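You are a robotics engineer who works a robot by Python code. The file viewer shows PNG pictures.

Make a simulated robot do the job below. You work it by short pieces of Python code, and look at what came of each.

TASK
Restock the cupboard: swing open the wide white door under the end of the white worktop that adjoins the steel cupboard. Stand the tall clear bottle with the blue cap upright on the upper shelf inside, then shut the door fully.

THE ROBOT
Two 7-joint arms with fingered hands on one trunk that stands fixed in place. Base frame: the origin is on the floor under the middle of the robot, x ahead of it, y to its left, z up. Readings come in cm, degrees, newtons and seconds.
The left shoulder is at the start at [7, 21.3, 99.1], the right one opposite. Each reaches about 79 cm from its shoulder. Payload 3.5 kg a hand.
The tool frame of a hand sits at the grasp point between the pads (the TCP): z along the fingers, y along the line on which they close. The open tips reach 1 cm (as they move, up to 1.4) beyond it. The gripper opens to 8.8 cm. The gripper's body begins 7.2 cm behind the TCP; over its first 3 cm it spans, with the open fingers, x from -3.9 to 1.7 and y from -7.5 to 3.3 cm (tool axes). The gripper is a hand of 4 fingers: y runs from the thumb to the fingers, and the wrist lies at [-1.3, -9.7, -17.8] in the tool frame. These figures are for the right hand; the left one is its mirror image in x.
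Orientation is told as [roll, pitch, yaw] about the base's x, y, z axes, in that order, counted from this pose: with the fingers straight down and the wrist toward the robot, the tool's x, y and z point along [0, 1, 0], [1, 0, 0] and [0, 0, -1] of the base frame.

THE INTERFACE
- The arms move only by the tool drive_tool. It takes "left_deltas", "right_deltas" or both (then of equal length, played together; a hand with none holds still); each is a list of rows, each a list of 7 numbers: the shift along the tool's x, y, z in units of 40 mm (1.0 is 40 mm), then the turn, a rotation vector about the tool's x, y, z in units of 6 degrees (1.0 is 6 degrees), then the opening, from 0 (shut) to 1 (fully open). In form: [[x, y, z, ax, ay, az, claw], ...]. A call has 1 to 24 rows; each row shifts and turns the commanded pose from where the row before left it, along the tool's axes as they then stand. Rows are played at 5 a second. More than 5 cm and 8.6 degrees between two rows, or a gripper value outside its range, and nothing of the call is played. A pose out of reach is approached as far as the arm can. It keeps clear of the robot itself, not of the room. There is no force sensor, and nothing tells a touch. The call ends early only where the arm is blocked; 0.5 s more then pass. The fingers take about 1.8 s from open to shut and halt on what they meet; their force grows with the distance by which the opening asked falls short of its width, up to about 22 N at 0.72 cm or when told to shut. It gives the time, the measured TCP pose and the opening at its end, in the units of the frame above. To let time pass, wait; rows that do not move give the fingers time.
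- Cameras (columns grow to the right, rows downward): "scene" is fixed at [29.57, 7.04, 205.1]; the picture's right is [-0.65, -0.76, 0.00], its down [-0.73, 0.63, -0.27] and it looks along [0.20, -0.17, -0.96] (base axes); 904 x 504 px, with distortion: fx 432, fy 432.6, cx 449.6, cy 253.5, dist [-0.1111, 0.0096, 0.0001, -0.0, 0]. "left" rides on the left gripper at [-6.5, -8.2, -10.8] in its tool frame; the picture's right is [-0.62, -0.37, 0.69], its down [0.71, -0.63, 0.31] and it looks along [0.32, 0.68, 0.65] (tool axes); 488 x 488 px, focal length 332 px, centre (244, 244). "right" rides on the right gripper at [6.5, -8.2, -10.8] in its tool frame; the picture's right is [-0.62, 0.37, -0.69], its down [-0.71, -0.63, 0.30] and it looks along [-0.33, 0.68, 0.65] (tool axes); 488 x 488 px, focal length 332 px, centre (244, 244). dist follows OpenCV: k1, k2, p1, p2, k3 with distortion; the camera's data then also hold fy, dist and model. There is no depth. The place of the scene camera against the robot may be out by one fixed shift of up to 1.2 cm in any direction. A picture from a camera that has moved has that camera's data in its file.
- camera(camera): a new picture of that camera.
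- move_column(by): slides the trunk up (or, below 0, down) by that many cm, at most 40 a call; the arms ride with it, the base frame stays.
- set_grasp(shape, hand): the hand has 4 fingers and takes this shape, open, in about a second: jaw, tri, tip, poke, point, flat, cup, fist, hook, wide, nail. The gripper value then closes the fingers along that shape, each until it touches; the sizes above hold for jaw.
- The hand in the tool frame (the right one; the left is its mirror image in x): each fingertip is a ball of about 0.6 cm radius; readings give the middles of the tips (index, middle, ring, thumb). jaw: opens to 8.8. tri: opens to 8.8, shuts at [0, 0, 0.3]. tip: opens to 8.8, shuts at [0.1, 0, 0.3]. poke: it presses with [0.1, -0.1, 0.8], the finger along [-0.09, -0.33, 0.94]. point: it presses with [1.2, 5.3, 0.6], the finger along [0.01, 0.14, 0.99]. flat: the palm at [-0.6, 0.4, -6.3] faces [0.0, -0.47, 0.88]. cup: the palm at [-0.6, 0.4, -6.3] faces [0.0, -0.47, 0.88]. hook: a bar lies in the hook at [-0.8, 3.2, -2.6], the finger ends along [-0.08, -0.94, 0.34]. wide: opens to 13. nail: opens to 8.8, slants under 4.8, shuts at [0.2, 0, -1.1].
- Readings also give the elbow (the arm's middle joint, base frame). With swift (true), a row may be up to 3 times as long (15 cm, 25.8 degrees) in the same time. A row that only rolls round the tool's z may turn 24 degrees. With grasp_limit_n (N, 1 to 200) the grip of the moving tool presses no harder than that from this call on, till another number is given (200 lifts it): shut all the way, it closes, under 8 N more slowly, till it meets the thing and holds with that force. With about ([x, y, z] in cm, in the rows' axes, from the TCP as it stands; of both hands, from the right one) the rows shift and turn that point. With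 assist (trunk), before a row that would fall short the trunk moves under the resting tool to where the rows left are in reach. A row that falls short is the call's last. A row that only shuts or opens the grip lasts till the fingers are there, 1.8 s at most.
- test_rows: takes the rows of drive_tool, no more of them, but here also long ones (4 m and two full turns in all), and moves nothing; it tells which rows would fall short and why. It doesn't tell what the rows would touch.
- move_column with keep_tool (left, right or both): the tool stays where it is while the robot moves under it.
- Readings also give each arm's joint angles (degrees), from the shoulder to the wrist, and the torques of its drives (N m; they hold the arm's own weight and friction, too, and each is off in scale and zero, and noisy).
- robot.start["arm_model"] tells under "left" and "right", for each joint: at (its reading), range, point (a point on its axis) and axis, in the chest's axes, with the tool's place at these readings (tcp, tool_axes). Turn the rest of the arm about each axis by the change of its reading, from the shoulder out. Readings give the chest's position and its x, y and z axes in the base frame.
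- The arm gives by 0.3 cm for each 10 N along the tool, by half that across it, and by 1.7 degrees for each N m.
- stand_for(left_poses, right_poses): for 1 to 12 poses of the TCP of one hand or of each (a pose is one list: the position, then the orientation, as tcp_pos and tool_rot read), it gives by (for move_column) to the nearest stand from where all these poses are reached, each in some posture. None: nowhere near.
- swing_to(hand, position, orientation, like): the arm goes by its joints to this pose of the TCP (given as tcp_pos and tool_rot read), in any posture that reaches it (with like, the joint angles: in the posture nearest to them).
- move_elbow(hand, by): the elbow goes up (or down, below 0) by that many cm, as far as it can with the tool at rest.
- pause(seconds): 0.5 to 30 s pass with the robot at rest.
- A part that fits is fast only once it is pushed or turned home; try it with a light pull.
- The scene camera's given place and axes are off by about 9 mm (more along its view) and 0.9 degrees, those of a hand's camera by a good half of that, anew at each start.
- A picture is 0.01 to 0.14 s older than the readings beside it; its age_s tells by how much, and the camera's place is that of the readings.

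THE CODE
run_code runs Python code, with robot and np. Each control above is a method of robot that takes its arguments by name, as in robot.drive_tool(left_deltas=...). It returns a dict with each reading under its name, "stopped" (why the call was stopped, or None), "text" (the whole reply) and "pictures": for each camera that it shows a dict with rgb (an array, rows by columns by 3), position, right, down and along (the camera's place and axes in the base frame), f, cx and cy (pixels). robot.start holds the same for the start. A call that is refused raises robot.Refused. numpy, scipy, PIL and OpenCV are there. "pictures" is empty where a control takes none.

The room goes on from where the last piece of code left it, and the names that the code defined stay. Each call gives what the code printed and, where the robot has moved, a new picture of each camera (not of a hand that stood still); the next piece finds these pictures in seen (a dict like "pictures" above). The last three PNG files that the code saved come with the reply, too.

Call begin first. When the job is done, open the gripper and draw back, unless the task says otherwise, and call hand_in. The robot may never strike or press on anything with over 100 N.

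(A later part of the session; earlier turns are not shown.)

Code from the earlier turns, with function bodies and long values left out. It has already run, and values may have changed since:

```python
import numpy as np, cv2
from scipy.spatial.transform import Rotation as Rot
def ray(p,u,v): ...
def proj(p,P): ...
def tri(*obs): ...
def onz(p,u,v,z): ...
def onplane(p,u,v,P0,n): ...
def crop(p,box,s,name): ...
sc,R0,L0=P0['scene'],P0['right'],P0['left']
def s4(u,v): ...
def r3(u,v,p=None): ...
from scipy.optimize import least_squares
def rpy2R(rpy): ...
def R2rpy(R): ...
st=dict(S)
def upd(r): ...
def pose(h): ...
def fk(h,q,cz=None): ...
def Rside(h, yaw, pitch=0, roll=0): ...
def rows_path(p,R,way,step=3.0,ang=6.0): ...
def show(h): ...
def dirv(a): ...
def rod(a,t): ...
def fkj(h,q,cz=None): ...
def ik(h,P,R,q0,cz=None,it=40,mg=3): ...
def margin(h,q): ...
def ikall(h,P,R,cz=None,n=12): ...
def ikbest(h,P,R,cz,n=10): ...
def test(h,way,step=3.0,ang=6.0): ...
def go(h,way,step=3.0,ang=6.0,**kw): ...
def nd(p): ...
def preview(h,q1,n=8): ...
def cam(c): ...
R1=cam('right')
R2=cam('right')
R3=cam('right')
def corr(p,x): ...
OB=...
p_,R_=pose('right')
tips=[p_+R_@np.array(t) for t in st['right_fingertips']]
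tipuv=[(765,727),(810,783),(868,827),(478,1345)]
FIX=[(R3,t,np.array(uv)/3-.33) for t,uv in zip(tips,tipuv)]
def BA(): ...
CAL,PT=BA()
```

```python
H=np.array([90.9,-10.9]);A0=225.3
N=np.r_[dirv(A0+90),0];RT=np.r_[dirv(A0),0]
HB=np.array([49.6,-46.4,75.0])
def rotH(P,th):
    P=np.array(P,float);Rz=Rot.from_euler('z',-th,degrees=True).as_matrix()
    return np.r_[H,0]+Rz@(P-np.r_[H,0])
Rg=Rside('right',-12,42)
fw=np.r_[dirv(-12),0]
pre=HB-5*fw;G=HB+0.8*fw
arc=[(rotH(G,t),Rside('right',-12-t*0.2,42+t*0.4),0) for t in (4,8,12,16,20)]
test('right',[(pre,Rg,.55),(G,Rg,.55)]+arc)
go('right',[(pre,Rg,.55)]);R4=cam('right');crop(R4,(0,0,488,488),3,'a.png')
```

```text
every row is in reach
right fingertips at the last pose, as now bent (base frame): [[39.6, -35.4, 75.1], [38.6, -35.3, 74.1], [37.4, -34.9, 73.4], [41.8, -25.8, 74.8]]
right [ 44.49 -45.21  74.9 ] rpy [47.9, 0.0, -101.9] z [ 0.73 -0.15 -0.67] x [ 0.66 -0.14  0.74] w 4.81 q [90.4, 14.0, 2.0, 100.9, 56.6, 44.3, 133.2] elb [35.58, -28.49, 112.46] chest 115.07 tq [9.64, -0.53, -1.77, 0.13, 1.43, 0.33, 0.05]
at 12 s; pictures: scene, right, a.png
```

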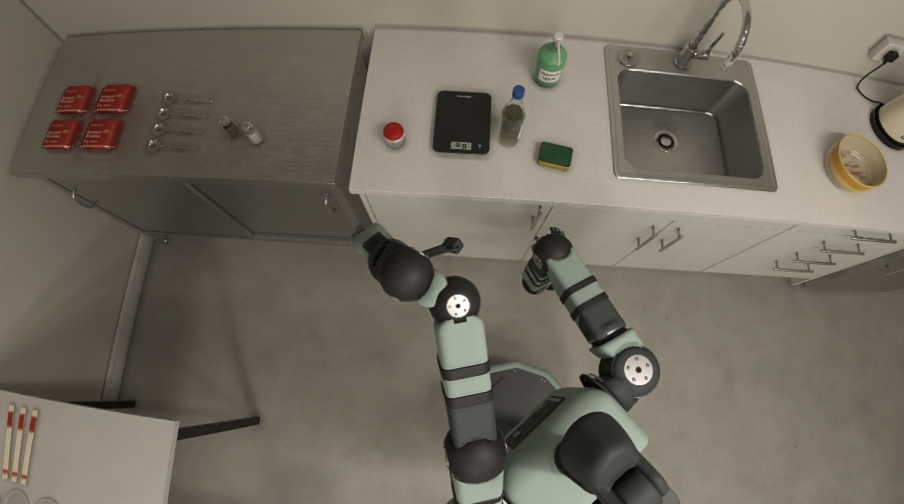

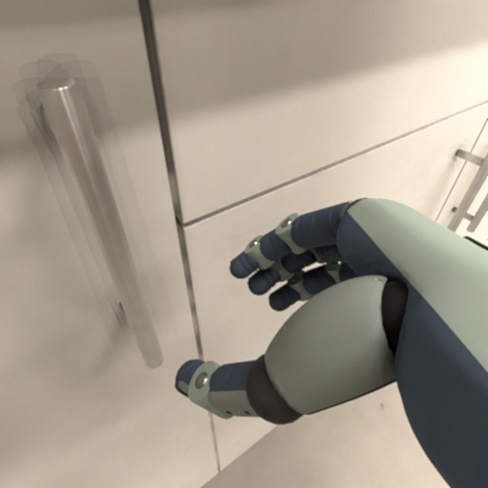

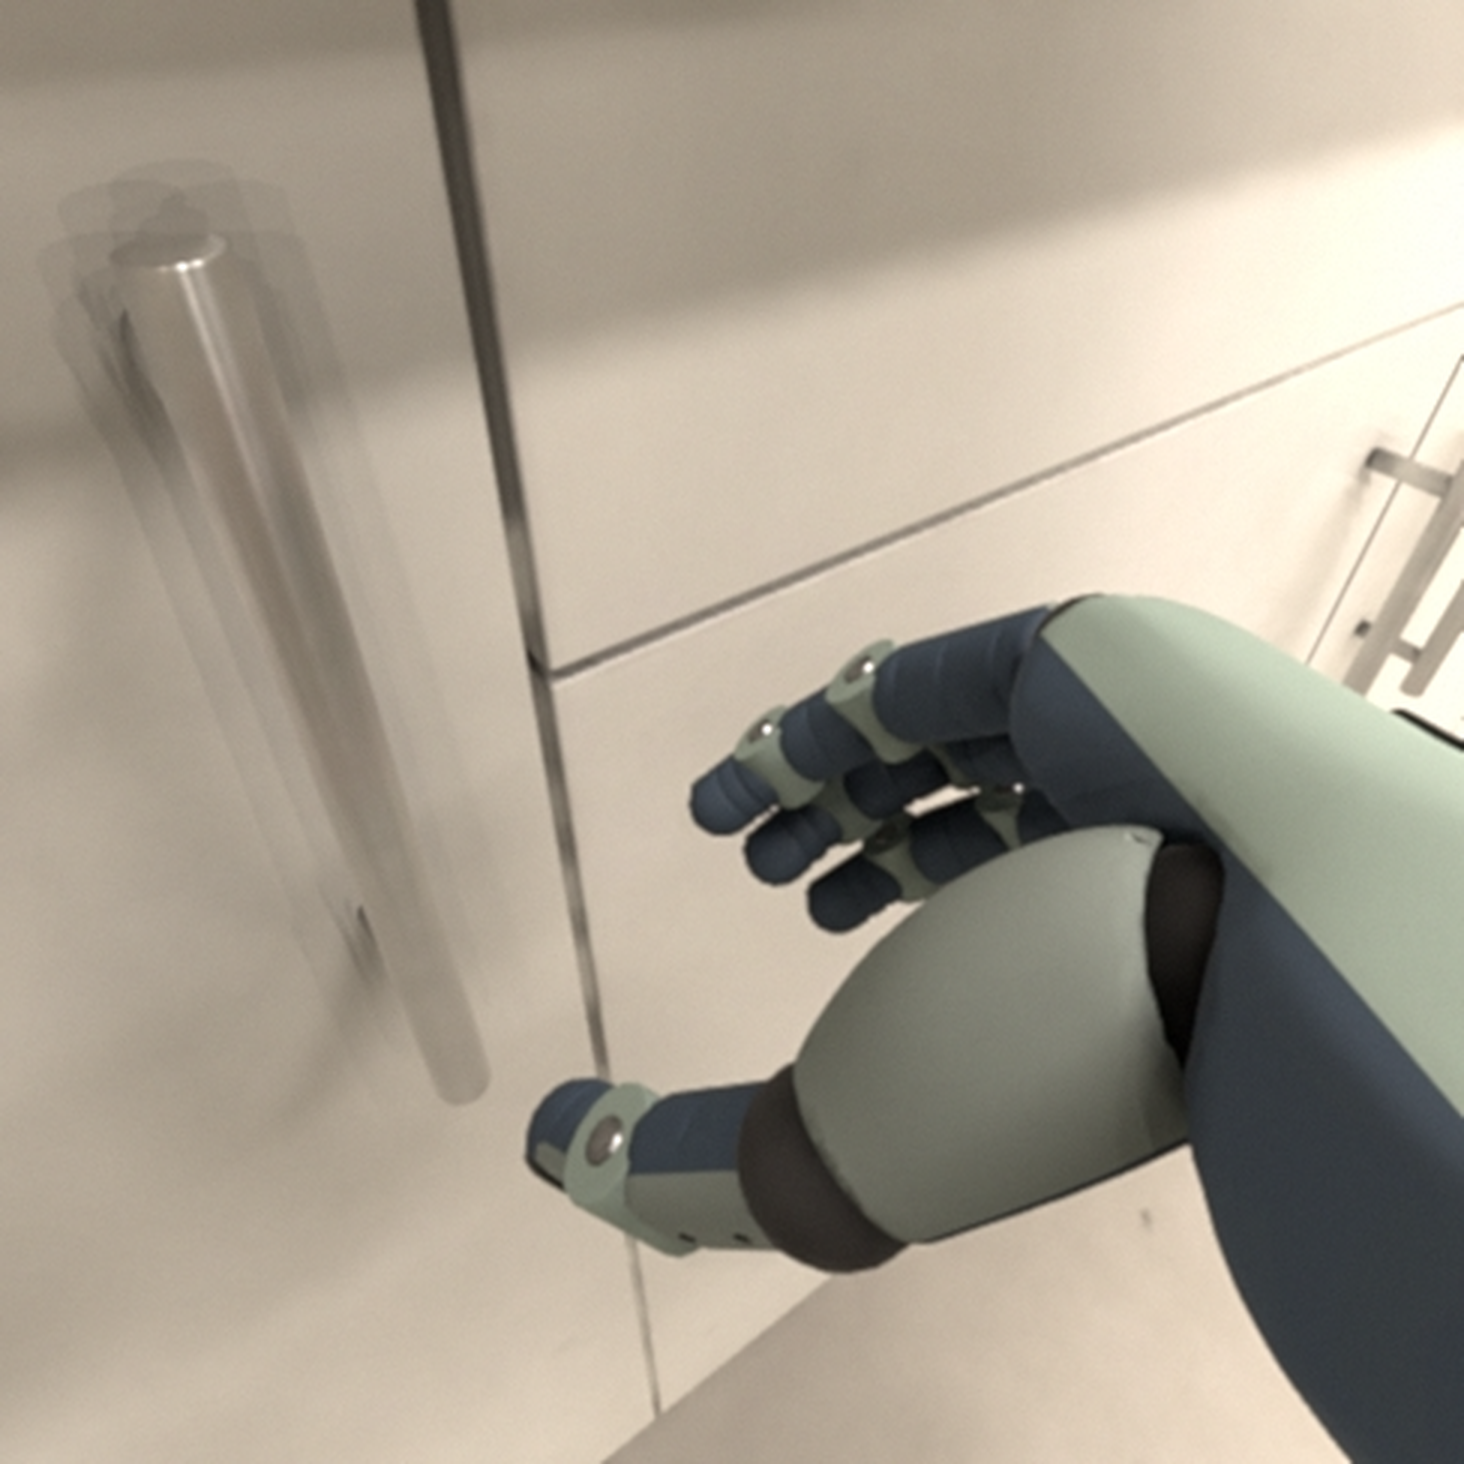

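```python
OB['hb'].append(r3(463,1083,R4));OB['ht'].append(r3(169,250,R4));OB['gap'].append(r3(545,677,R4))
p_,R_=pose('right');tips=[p_+R_@np.array(t) for t in st['right_fingertips']]
FIX+= [(R4,t,np.array(uv)/3-.33) for t,uv in zip(tips,[(721,803),(776,853),(838,903)])]
CAL,PT=BA()
for k in PT:print(k,PT[k])
HB=np.r_[(PT['hb'][:2]+PT['ht'][:2])/2,75];G=HB+1.0*fw
go('right',[(G,Rg,.55)],step=1.5);R5=cam('right');crop(R5,(0,0,488,488),3,'a.png')
```

```text
cal [ 0.22  0.14 -0.17  0.3  -0.4   0.48] rms 0.7106105981937515
hb [ 49.58 -46.28  67.62]
ht [ 49.91 -46.72  83.63]
BR [ 48.89 -52.3   16.75]
BL [ 90.34 -10.63  16.33]
foot [91.55 -9.68  0.8 ]
gap [ 49.15 -52.68  73.35]
tare [ 75.13 -43.18  92.58]
right [ 50.73 -46.96  75.13] rpy [47.8, 0.1, -101.8] z [ 0.73 -0.15 -0.67] x [ 0.66 -0.14  0.74] w 4.91 q [92.1, 14.2, 0.0, 88.9, 45.9, 36.0, 119.0] elb [35.58, -28.4, 113.36] chest 115.07 tq [10.48, -0.58, -1.98, -0.92, 1.4, 0.62, 0.12]
at 14 s; pictures: scene, right, a.png
```

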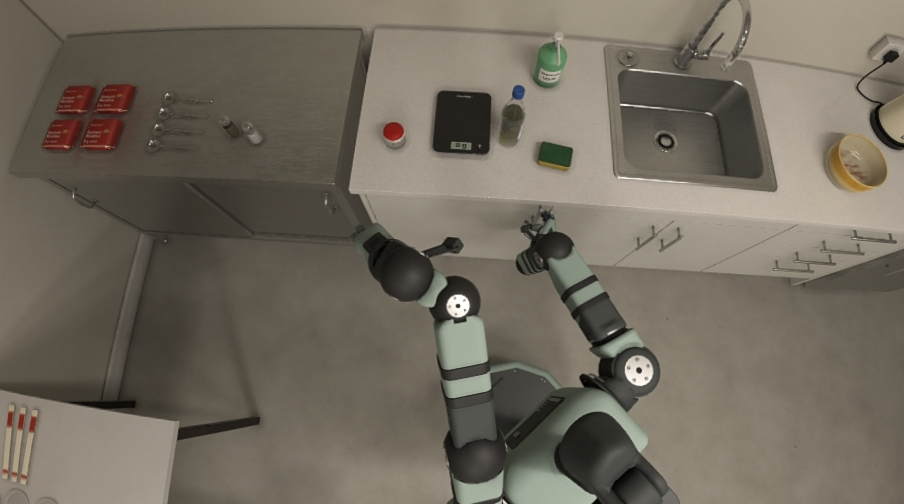

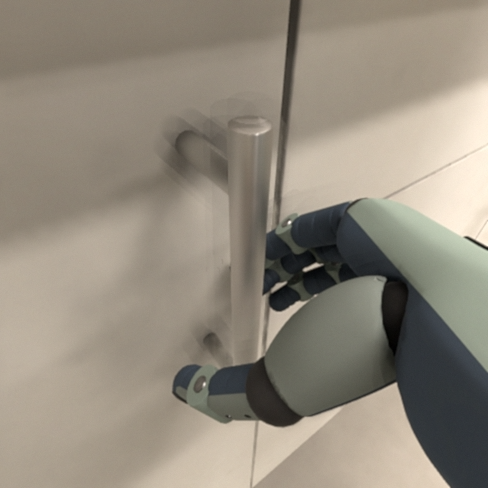

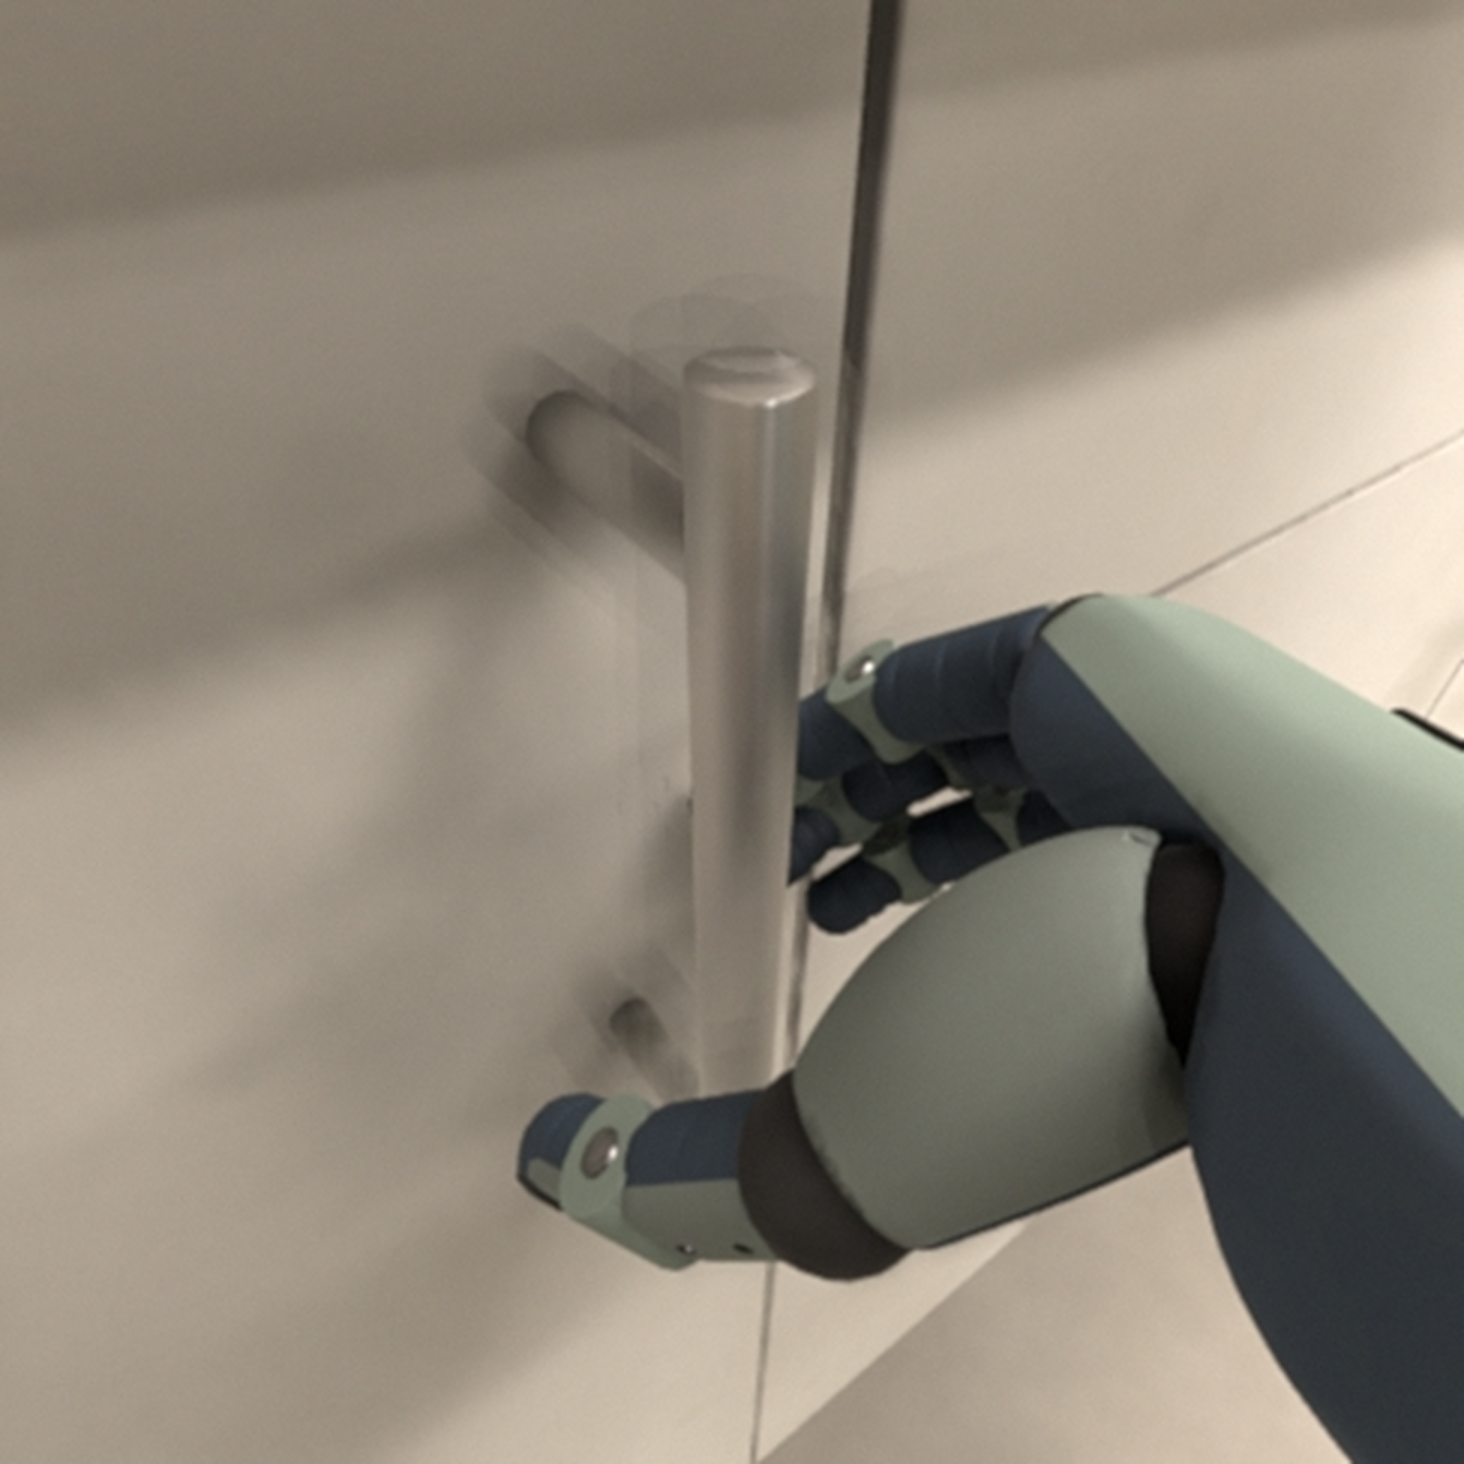

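```python
OB['ht'].append(r3(750,373,R5));CAL,PT=BA();print(PT['ht'],PT['hb'])
p_,R_=pose('right')
for z in(72,74,75,76,78,80): print(z,R_.T@(np.r_[PT['ht'][:2],z]-p_))
print(st['right_fingertips'])
def grip(h,g,n=1,**kw):
    r=upd(robot.drive_tool(**{h+'_deltas':[[0,0,0,0,0,0,g]]*n},**kw));show(h);print(st[h+'_fingertips']);return r
grip('right',0,2)
```

```text
cal [ 0.23  0.15 -0.06  0.32 -0.38  0.46] rms 0.7595785326246809
[ 49.91 -46.78  83.66] [ 49.55 -46.25  67.66]
72 [-2.88 -0.01  1.48]
74 [-1.4  -0.01  0.14]
75 [-0.66 -0.01 -0.53]
76 [ 0.08 -0.01 -1.21]
78 [ 1.56 -0.02 -2.55]
80 [ 3.04 -0.02 -3.89]
[[0.45, 2.96, 0.4], [-0.9, 2.99, 0.34], [-2.33, 3.1, 0.05], [0.04, -3.13, 0.34]]
right [ 50.79 -46.75  75.03] rpy [47.6, -0.1, -101.8] z [ 0.72 -0.15 -0.67] x [ 0.66 -0.14  0.74] w 0.01 q [91.9, 14.0, 0.1, 88.6, 46.1, 35.7, 118.8] elb [35.88, -28.41, 113.0] chest 115.21 tq [9.79, -0.33, -2.03, -1.03, 1.57, 0.28, 0.29]
[[0.5, 0.03, 0.31], [-0.84, 0.49, 0.3], [-2.44, 0.56, 0.08], [-0.02, -0.61, 0.19]]
at 16 s; pictures: scene, right
```

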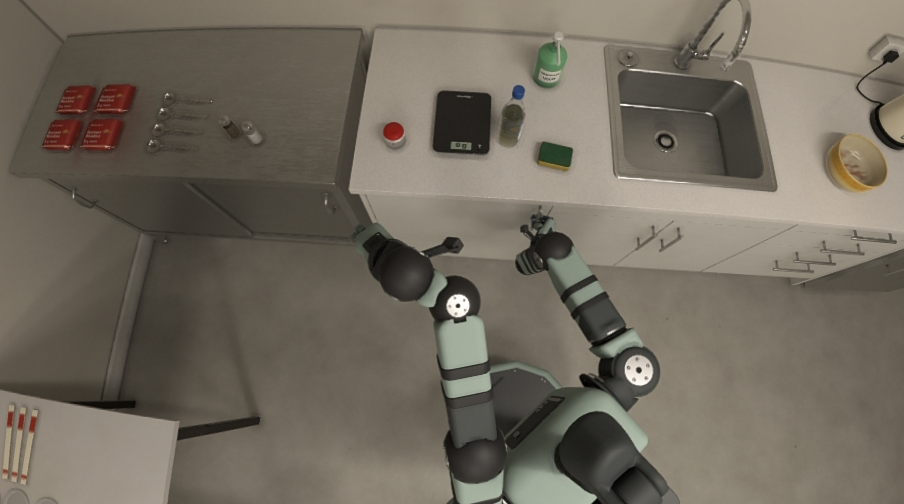

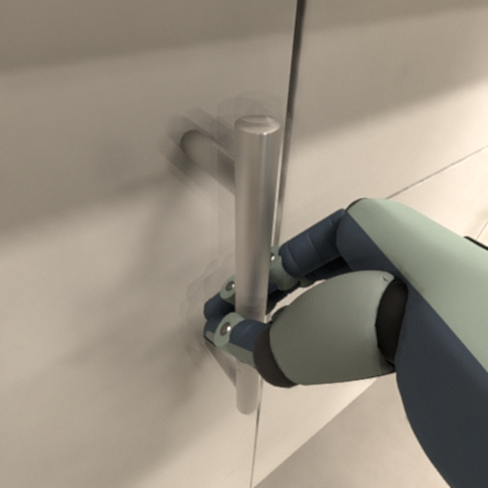

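```python
G=pose('right')[0]
arcR=lambda t:(rotH(G,t),Rside('right',-12-t*0.3,42),0)
go('right',[arcR(t) for t in (1,2,3,4,5)],step=0.6);print(rotH(G,5),st['right_fingertips'])
```

```text
right [ 48.06 -43.36  75.05] rpy [48.2, -0.1, -103.6] z [ 0.72 -0.18 -0.67] x [ 0.65 -0.16  0.75] w 0.01 q [90.7, 11.5, 5.7, 95.0, 58.4, 37.5, 130.5] elb [35.97, -26.82, 112.81] chest 115.19 tq [8.09, -0.34, -0.29, 1.43, 0.9, -0.27, 0.19]
[ 47.82 -43.12  75.03] [[0.53, 0.03, 0.38], [-0.91, 0.52, 0.32], [-2.32, 0.56, 0.05], [-0.03, -0.57, 0.15]]
at 19 s; pictures: scene, right
```

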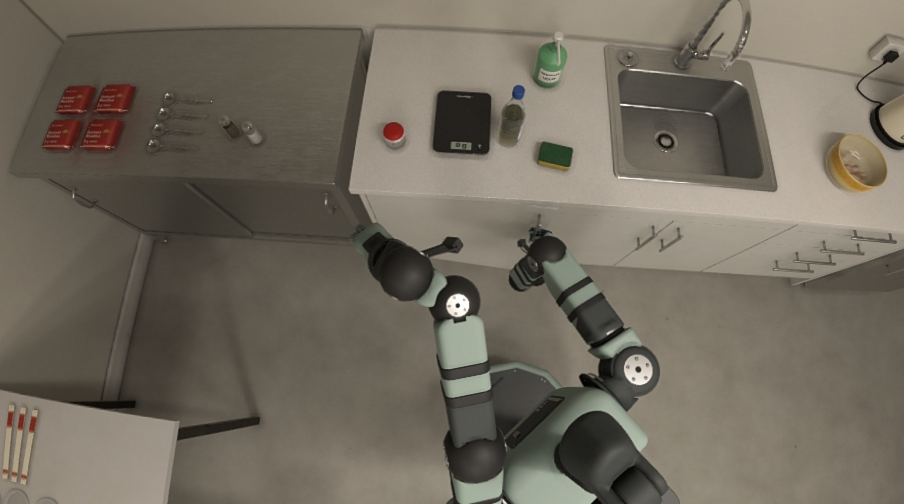

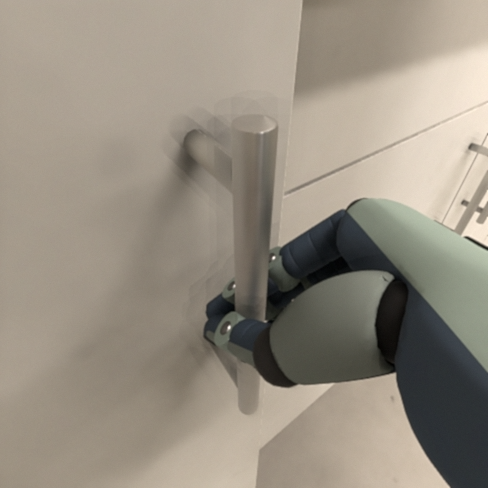

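```python
arcR=lambda t:(rotH(G,t),Rside('right',-12-t*0.3 if t<=15 else -16.5-(t-15)*0.6,42+max(0,t-5)*0.5),0)
for T in(20,25,30):
    test('right',[arcR(t) for t in np.arange(7.5,T+.1,2.5)])
```

```text
every row is in reach
right fingertips at the last pose, as now bent (base frame): [[41.2, -31.1, 75.1], [40.0, -31.1, 74.1], [38.8, -30.8, 73.5], [41.0, -30.4, 74.8]]
every row is in reach
right fingertips at the last pose, as now bent (base frame): [[39.6, -26.7, 75.1], [38.4, -26.6, 74.1], [37.2, -26.2, 73.6], [39.4, -25.9, 74.8]]
every row is in reach
right fingertips at the last pose, as now bent (base frame): [[38.5, -22.1, 75.0], [37.2, -22.0, 74.2], [36.0, -21.5, 73.6], [38.3, -21.4, 74.8]]
at 19 s; pictures: scene
```

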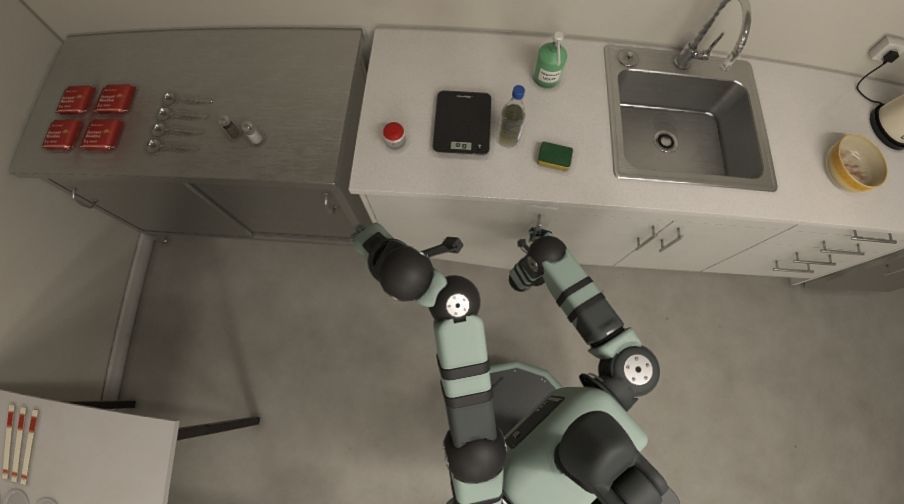

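```python
go('right',[arcR(t) for t in (7,9,11,13,15,17,19,20.5,22)],step=1.1);print(rotH(G,22),st['right_fingertips'])
R6=cam('right');S6=cam('scene');crop(S6,(330,150,650,400),5,'a.png')
```

```text
right [ 40.28 -28.79  74.94] rpy [39.8, 0.1, -110.8] z [ 0.6  -0.23 -0.77] x [ 0.72 -0.27  0.64] w 0.01 q [91.1, -9.1, 18.6, 107.8, 73.1, 13.4, 154.2] elb [36.12, -15.66, 112.76] chest 115.09 tq [8.06, 0.43, -0.86, 2.1, 1.92, -1.71, 0.17]
[ 40.28 -29.11  75.03] [[0.48, -0.06, 0.21], [-0.94, 0.47, 0.31], [-2.34, 0.38, 0.03], [-0.05, -0.59, 0.21]]
at 23 s; pictures: scene, right, a.png
```

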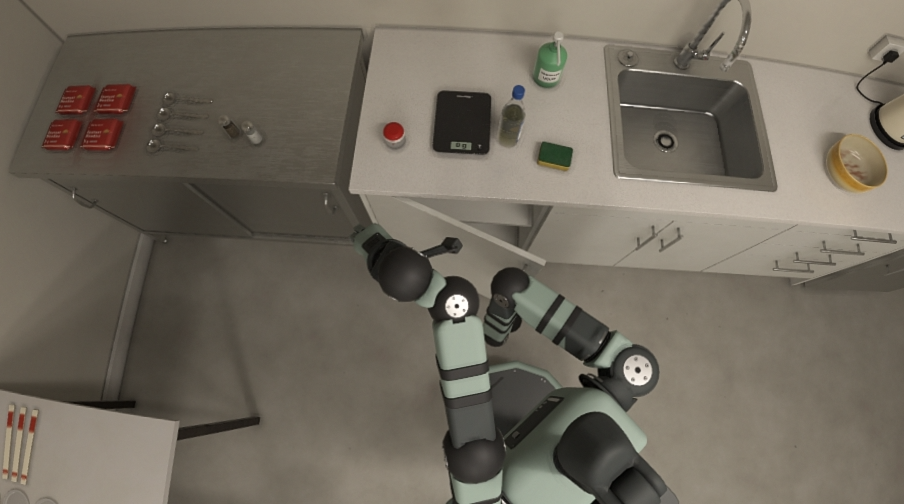

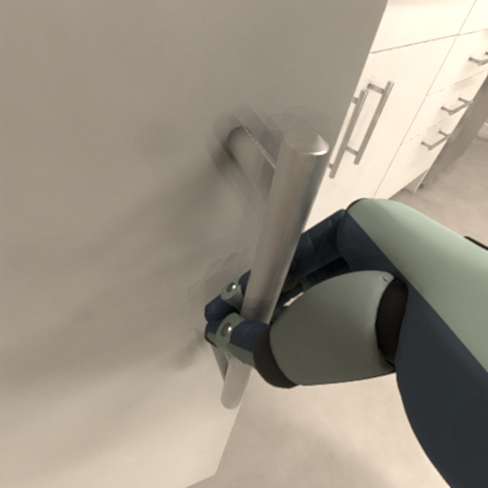

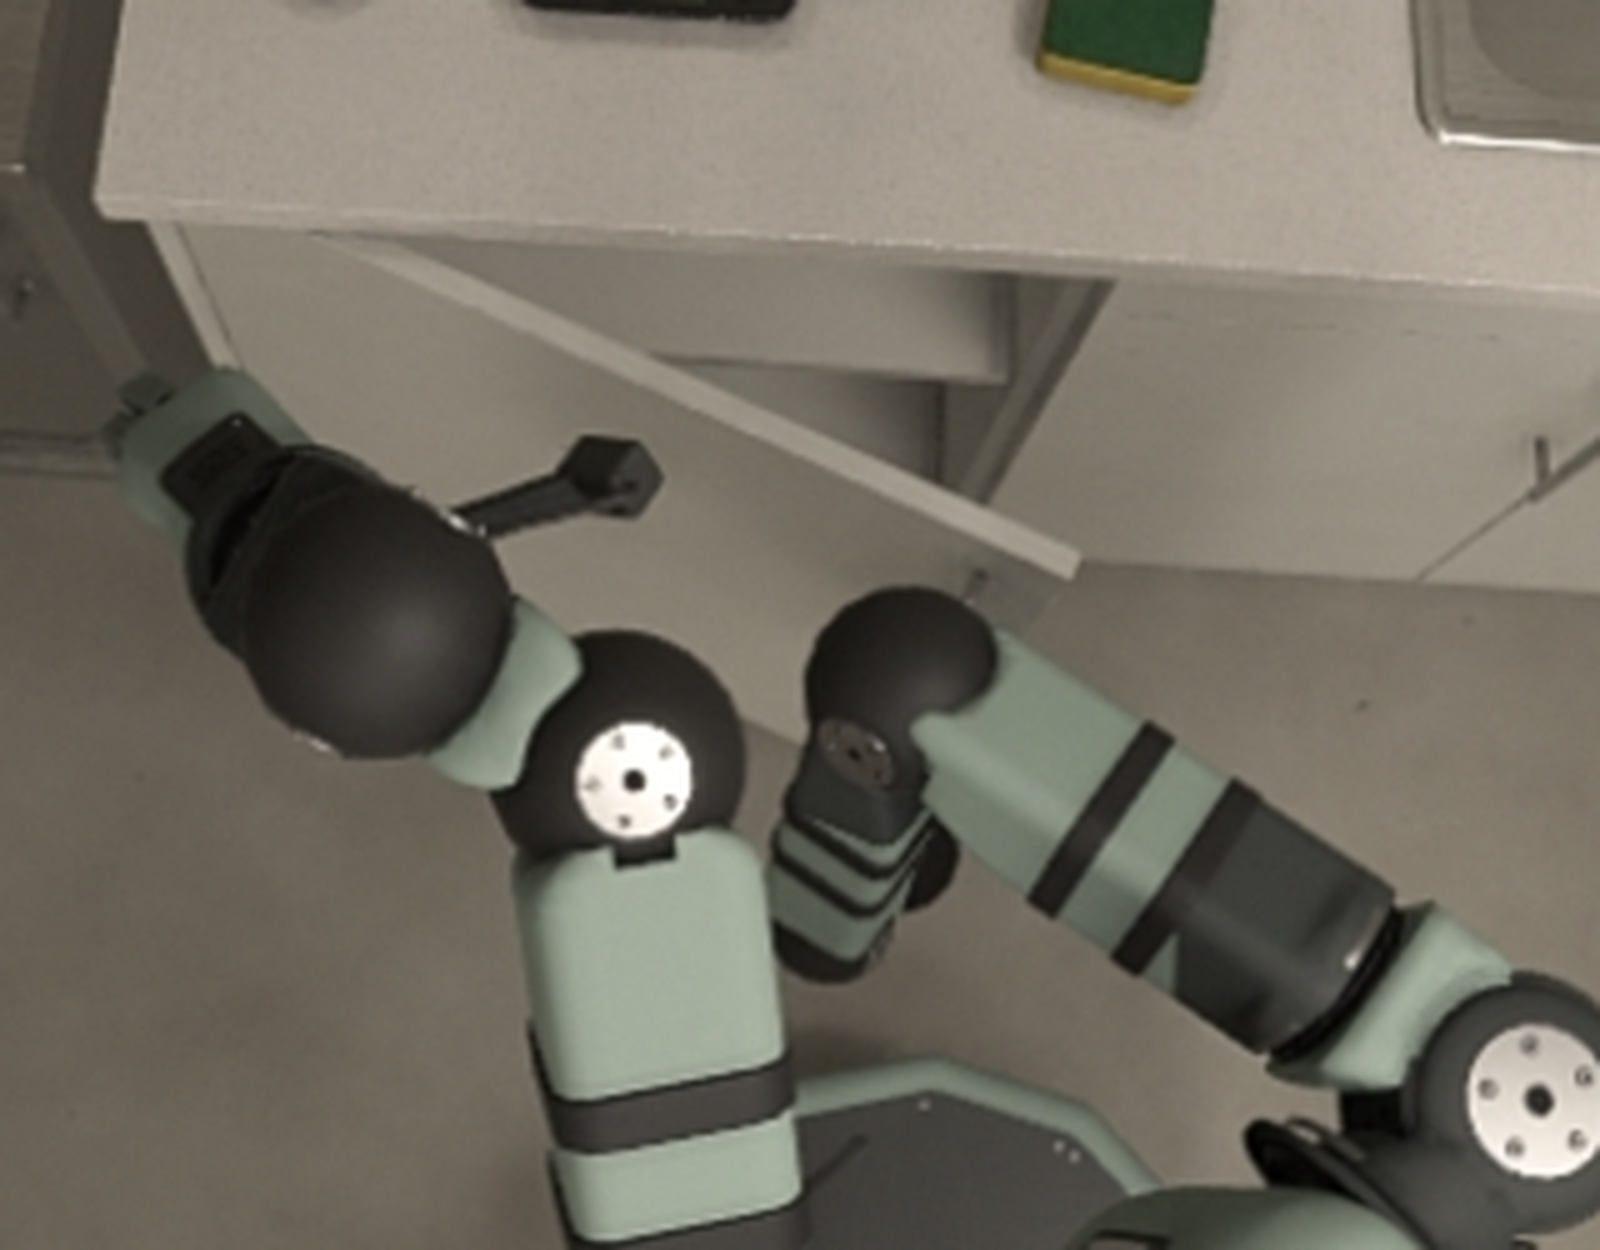

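```python
C=lambda p:corr(p,CAL)
print('bar top',onz(C(R6),306,144,83.66),'pred',rotH([49.91,-46.78,83.66],22))
grip('right',0.42,1)
p_,R_=pose('right');f2=np.r_[dirv(-20.7),0]
way=[(p_-4.5*f2,R_,.42),(p_-6*f2+[0,0,3],Rside('right',-15,58),.42)]
test('right',way)
```

```text
bar top [ 39.14 -28.59  83.66] pred [ 39.45 -28.81  83.66]
right [ 40.04 -28.82  74.99] rpy [39.7, 0.4, -110.8] z [ 0.6  -0.22 -0.77] x [ 0.72 -0.28  0.64] w 3.64 q [91.4, -8.9, 18.6, 108.4, 73.0, 13.7, 154.4] elb [36.08, -16.11, 113.17] chest 115.23 tq [9.09, -0.03, -0.14, 0.68, 1.67, -0.04, 0.12]
[[0.42, 2.34, 0.26], [-0.92, 2.4, 0.35], [-2.26, 2.52, 0.04], [0.06, -2.67, 0.17]]
every row is in reach
right fingertips at the last pose, as now bent (base frame): [[34.4, -29.3, 78.0], [33.2, -29.0, 77.2], [31.9, -28.8, 76.7], [35.2, -24.4, 77.8]]
at 25 s; pictures: scene, right
```

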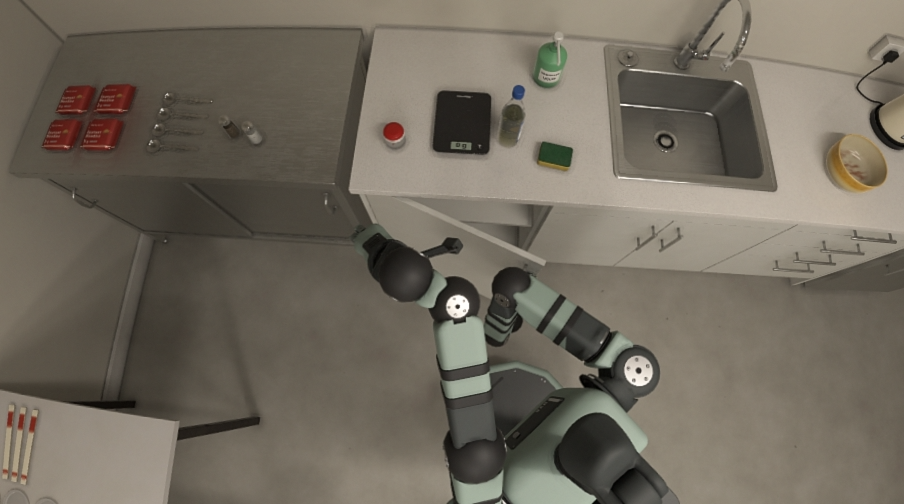

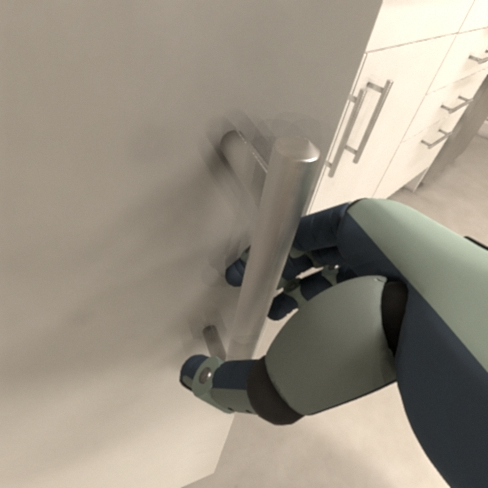

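```python
go('right',way,step=1.5)
r=upd(robot.move_column(by=8));show('right');show('left')
p_,R_=pose('right')
D=lambda y:rpy2R([0,0,y])
way=[(np.r_[p_[:2],93],Rside('right',-10,70),.42),([42,-30,96],D(-60),.42),([44,-30,96],D(0),.7),([46,-30,96],D(60),.7),([46,-30,96],D(113),.7)]
test('right',way)
```

```text
right [ 34.35 -26.95  77.98] rpy [31.8, 0.1, -105.1] z [ 0.51 -0.14 -0.85] x [ 0.82 -0.22  0.53] w 3.74 q [97.3, -11.3, 23.2, 126.4, 73.1, 13.8, 159.7] elb [35.92, -14.3, 116.15] chest 115.21 tq [7.85, 0.47, -0.02, 1.26, 1.34, -0.09, 0.08]
right [ 34.33 -26.96  85.85] rpy [31.8, 0.1, -105.1] z [ 0.51 -0.14 -0.85] x [ 0.82 -0.22  0.53] w 3.74 q [97.4, -11.6, 22.9, 126.4, 72.7, 13.8, 159.7] elb [35.68, -14.32, 124.08] chest 123.1 tq [8.39, 0.46, 0.4, 1.7, 1.54, -0.28, 0.14]
left [ 53.66   1.75 142.06] rpy [0.1, 0.1, 0.0] z [-0.  0. -1.] x [0. 1. 0.] w 8.75 q [156.5, -17.5, 25.2, 40.8, 49.9, -71.9, -21.1] elb [20.67, 11.22, 147.41] chest 123.1 tq [10.67, 8.03, -0.97, -4.32, -0.18, 0.35, 0.14]
every row is in reach
right fingertips at the last pose, as now bent (base frame): [[44.6, -27.8, 95.9], [45.9, -27.2, 95.9], [47.1, -26.6, 96.2], [47.0, -32.1, 96.0]]
at 29 s; pictures: scene, right, left
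```

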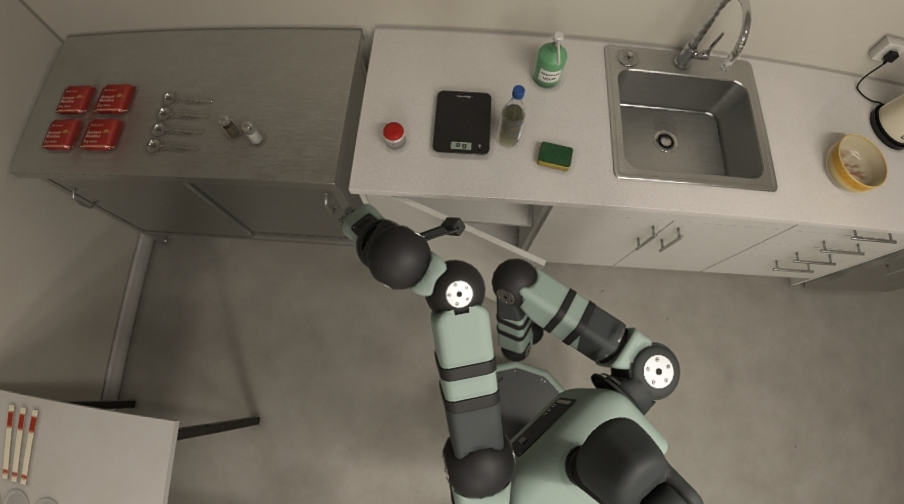

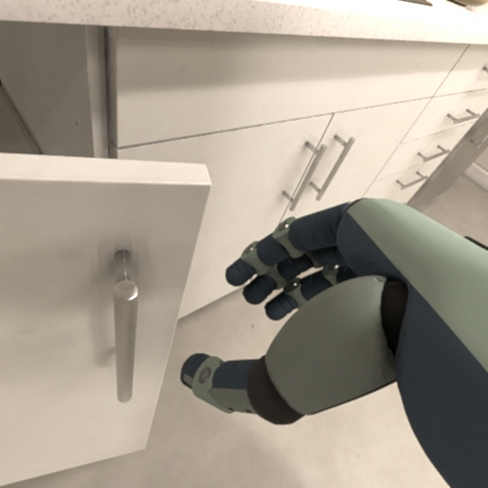

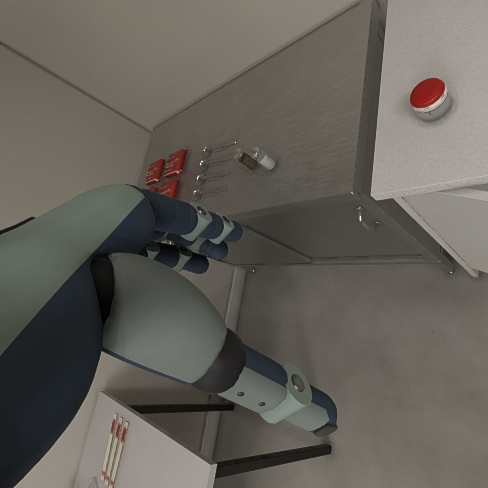

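```python
R7=seen['right']
print('table corner',onz(sc,178,421,75))
go('right',way[:2]);R8=cam('right')
go('right',way[2:3]);R9=cam('right')
crop(R7,(0,0,488,488),3,'a.png');crop(R8,(0,0,488,488),3,'b.png');crop(R9,(0,0,488,488),3,'c.png')
test('left',[([50,25,140],D(0),1),([32,48,132],D(30),1)])
```

```text
table corner [70.67 79.13 75.  ]
right [ 41.94 -29.8   96.06] rpy [-0.1, -0.3, -60.0] z [ 0.   -0.01 -1.  ] x [ 0.87  0.5  -0.  ] w 3.74 q [130.6, 13.7, 21.0, 128.5, 58.0, 12.6, 64.0] elb [30.74, -27.3, 139.67] chest 123.08 tq [8.88, -1.3, 1.44, -0.86, 1.29, 0.48, 0.15]
right [ 43.94 -30.05  96.06] rpy [-0.2, 0.2, 0.4] z [-0. -0. -1.] x [-0.01  1.   -0.  ] w 5.98 q [143.5, 47.6, 4.7, 129.7, 18.7, 26.9, -37.1] elb [20.94, -42.96, 137.52] chest 123.13 tq [7.17, -4.55, 3.61, -1.11, -0.65, 0.41, 0.1]
every row is in reach
left fingertips at the last pose, as now bent (base frame): [[36.3, 50.2, 131.9], [35.7, 51.4, 131.8], [35.0, 52.6, 132.1], [27.5, 45.6, 132.0]]
at 34 s; pictures: scene, right, a.png, b.png, c.png
```

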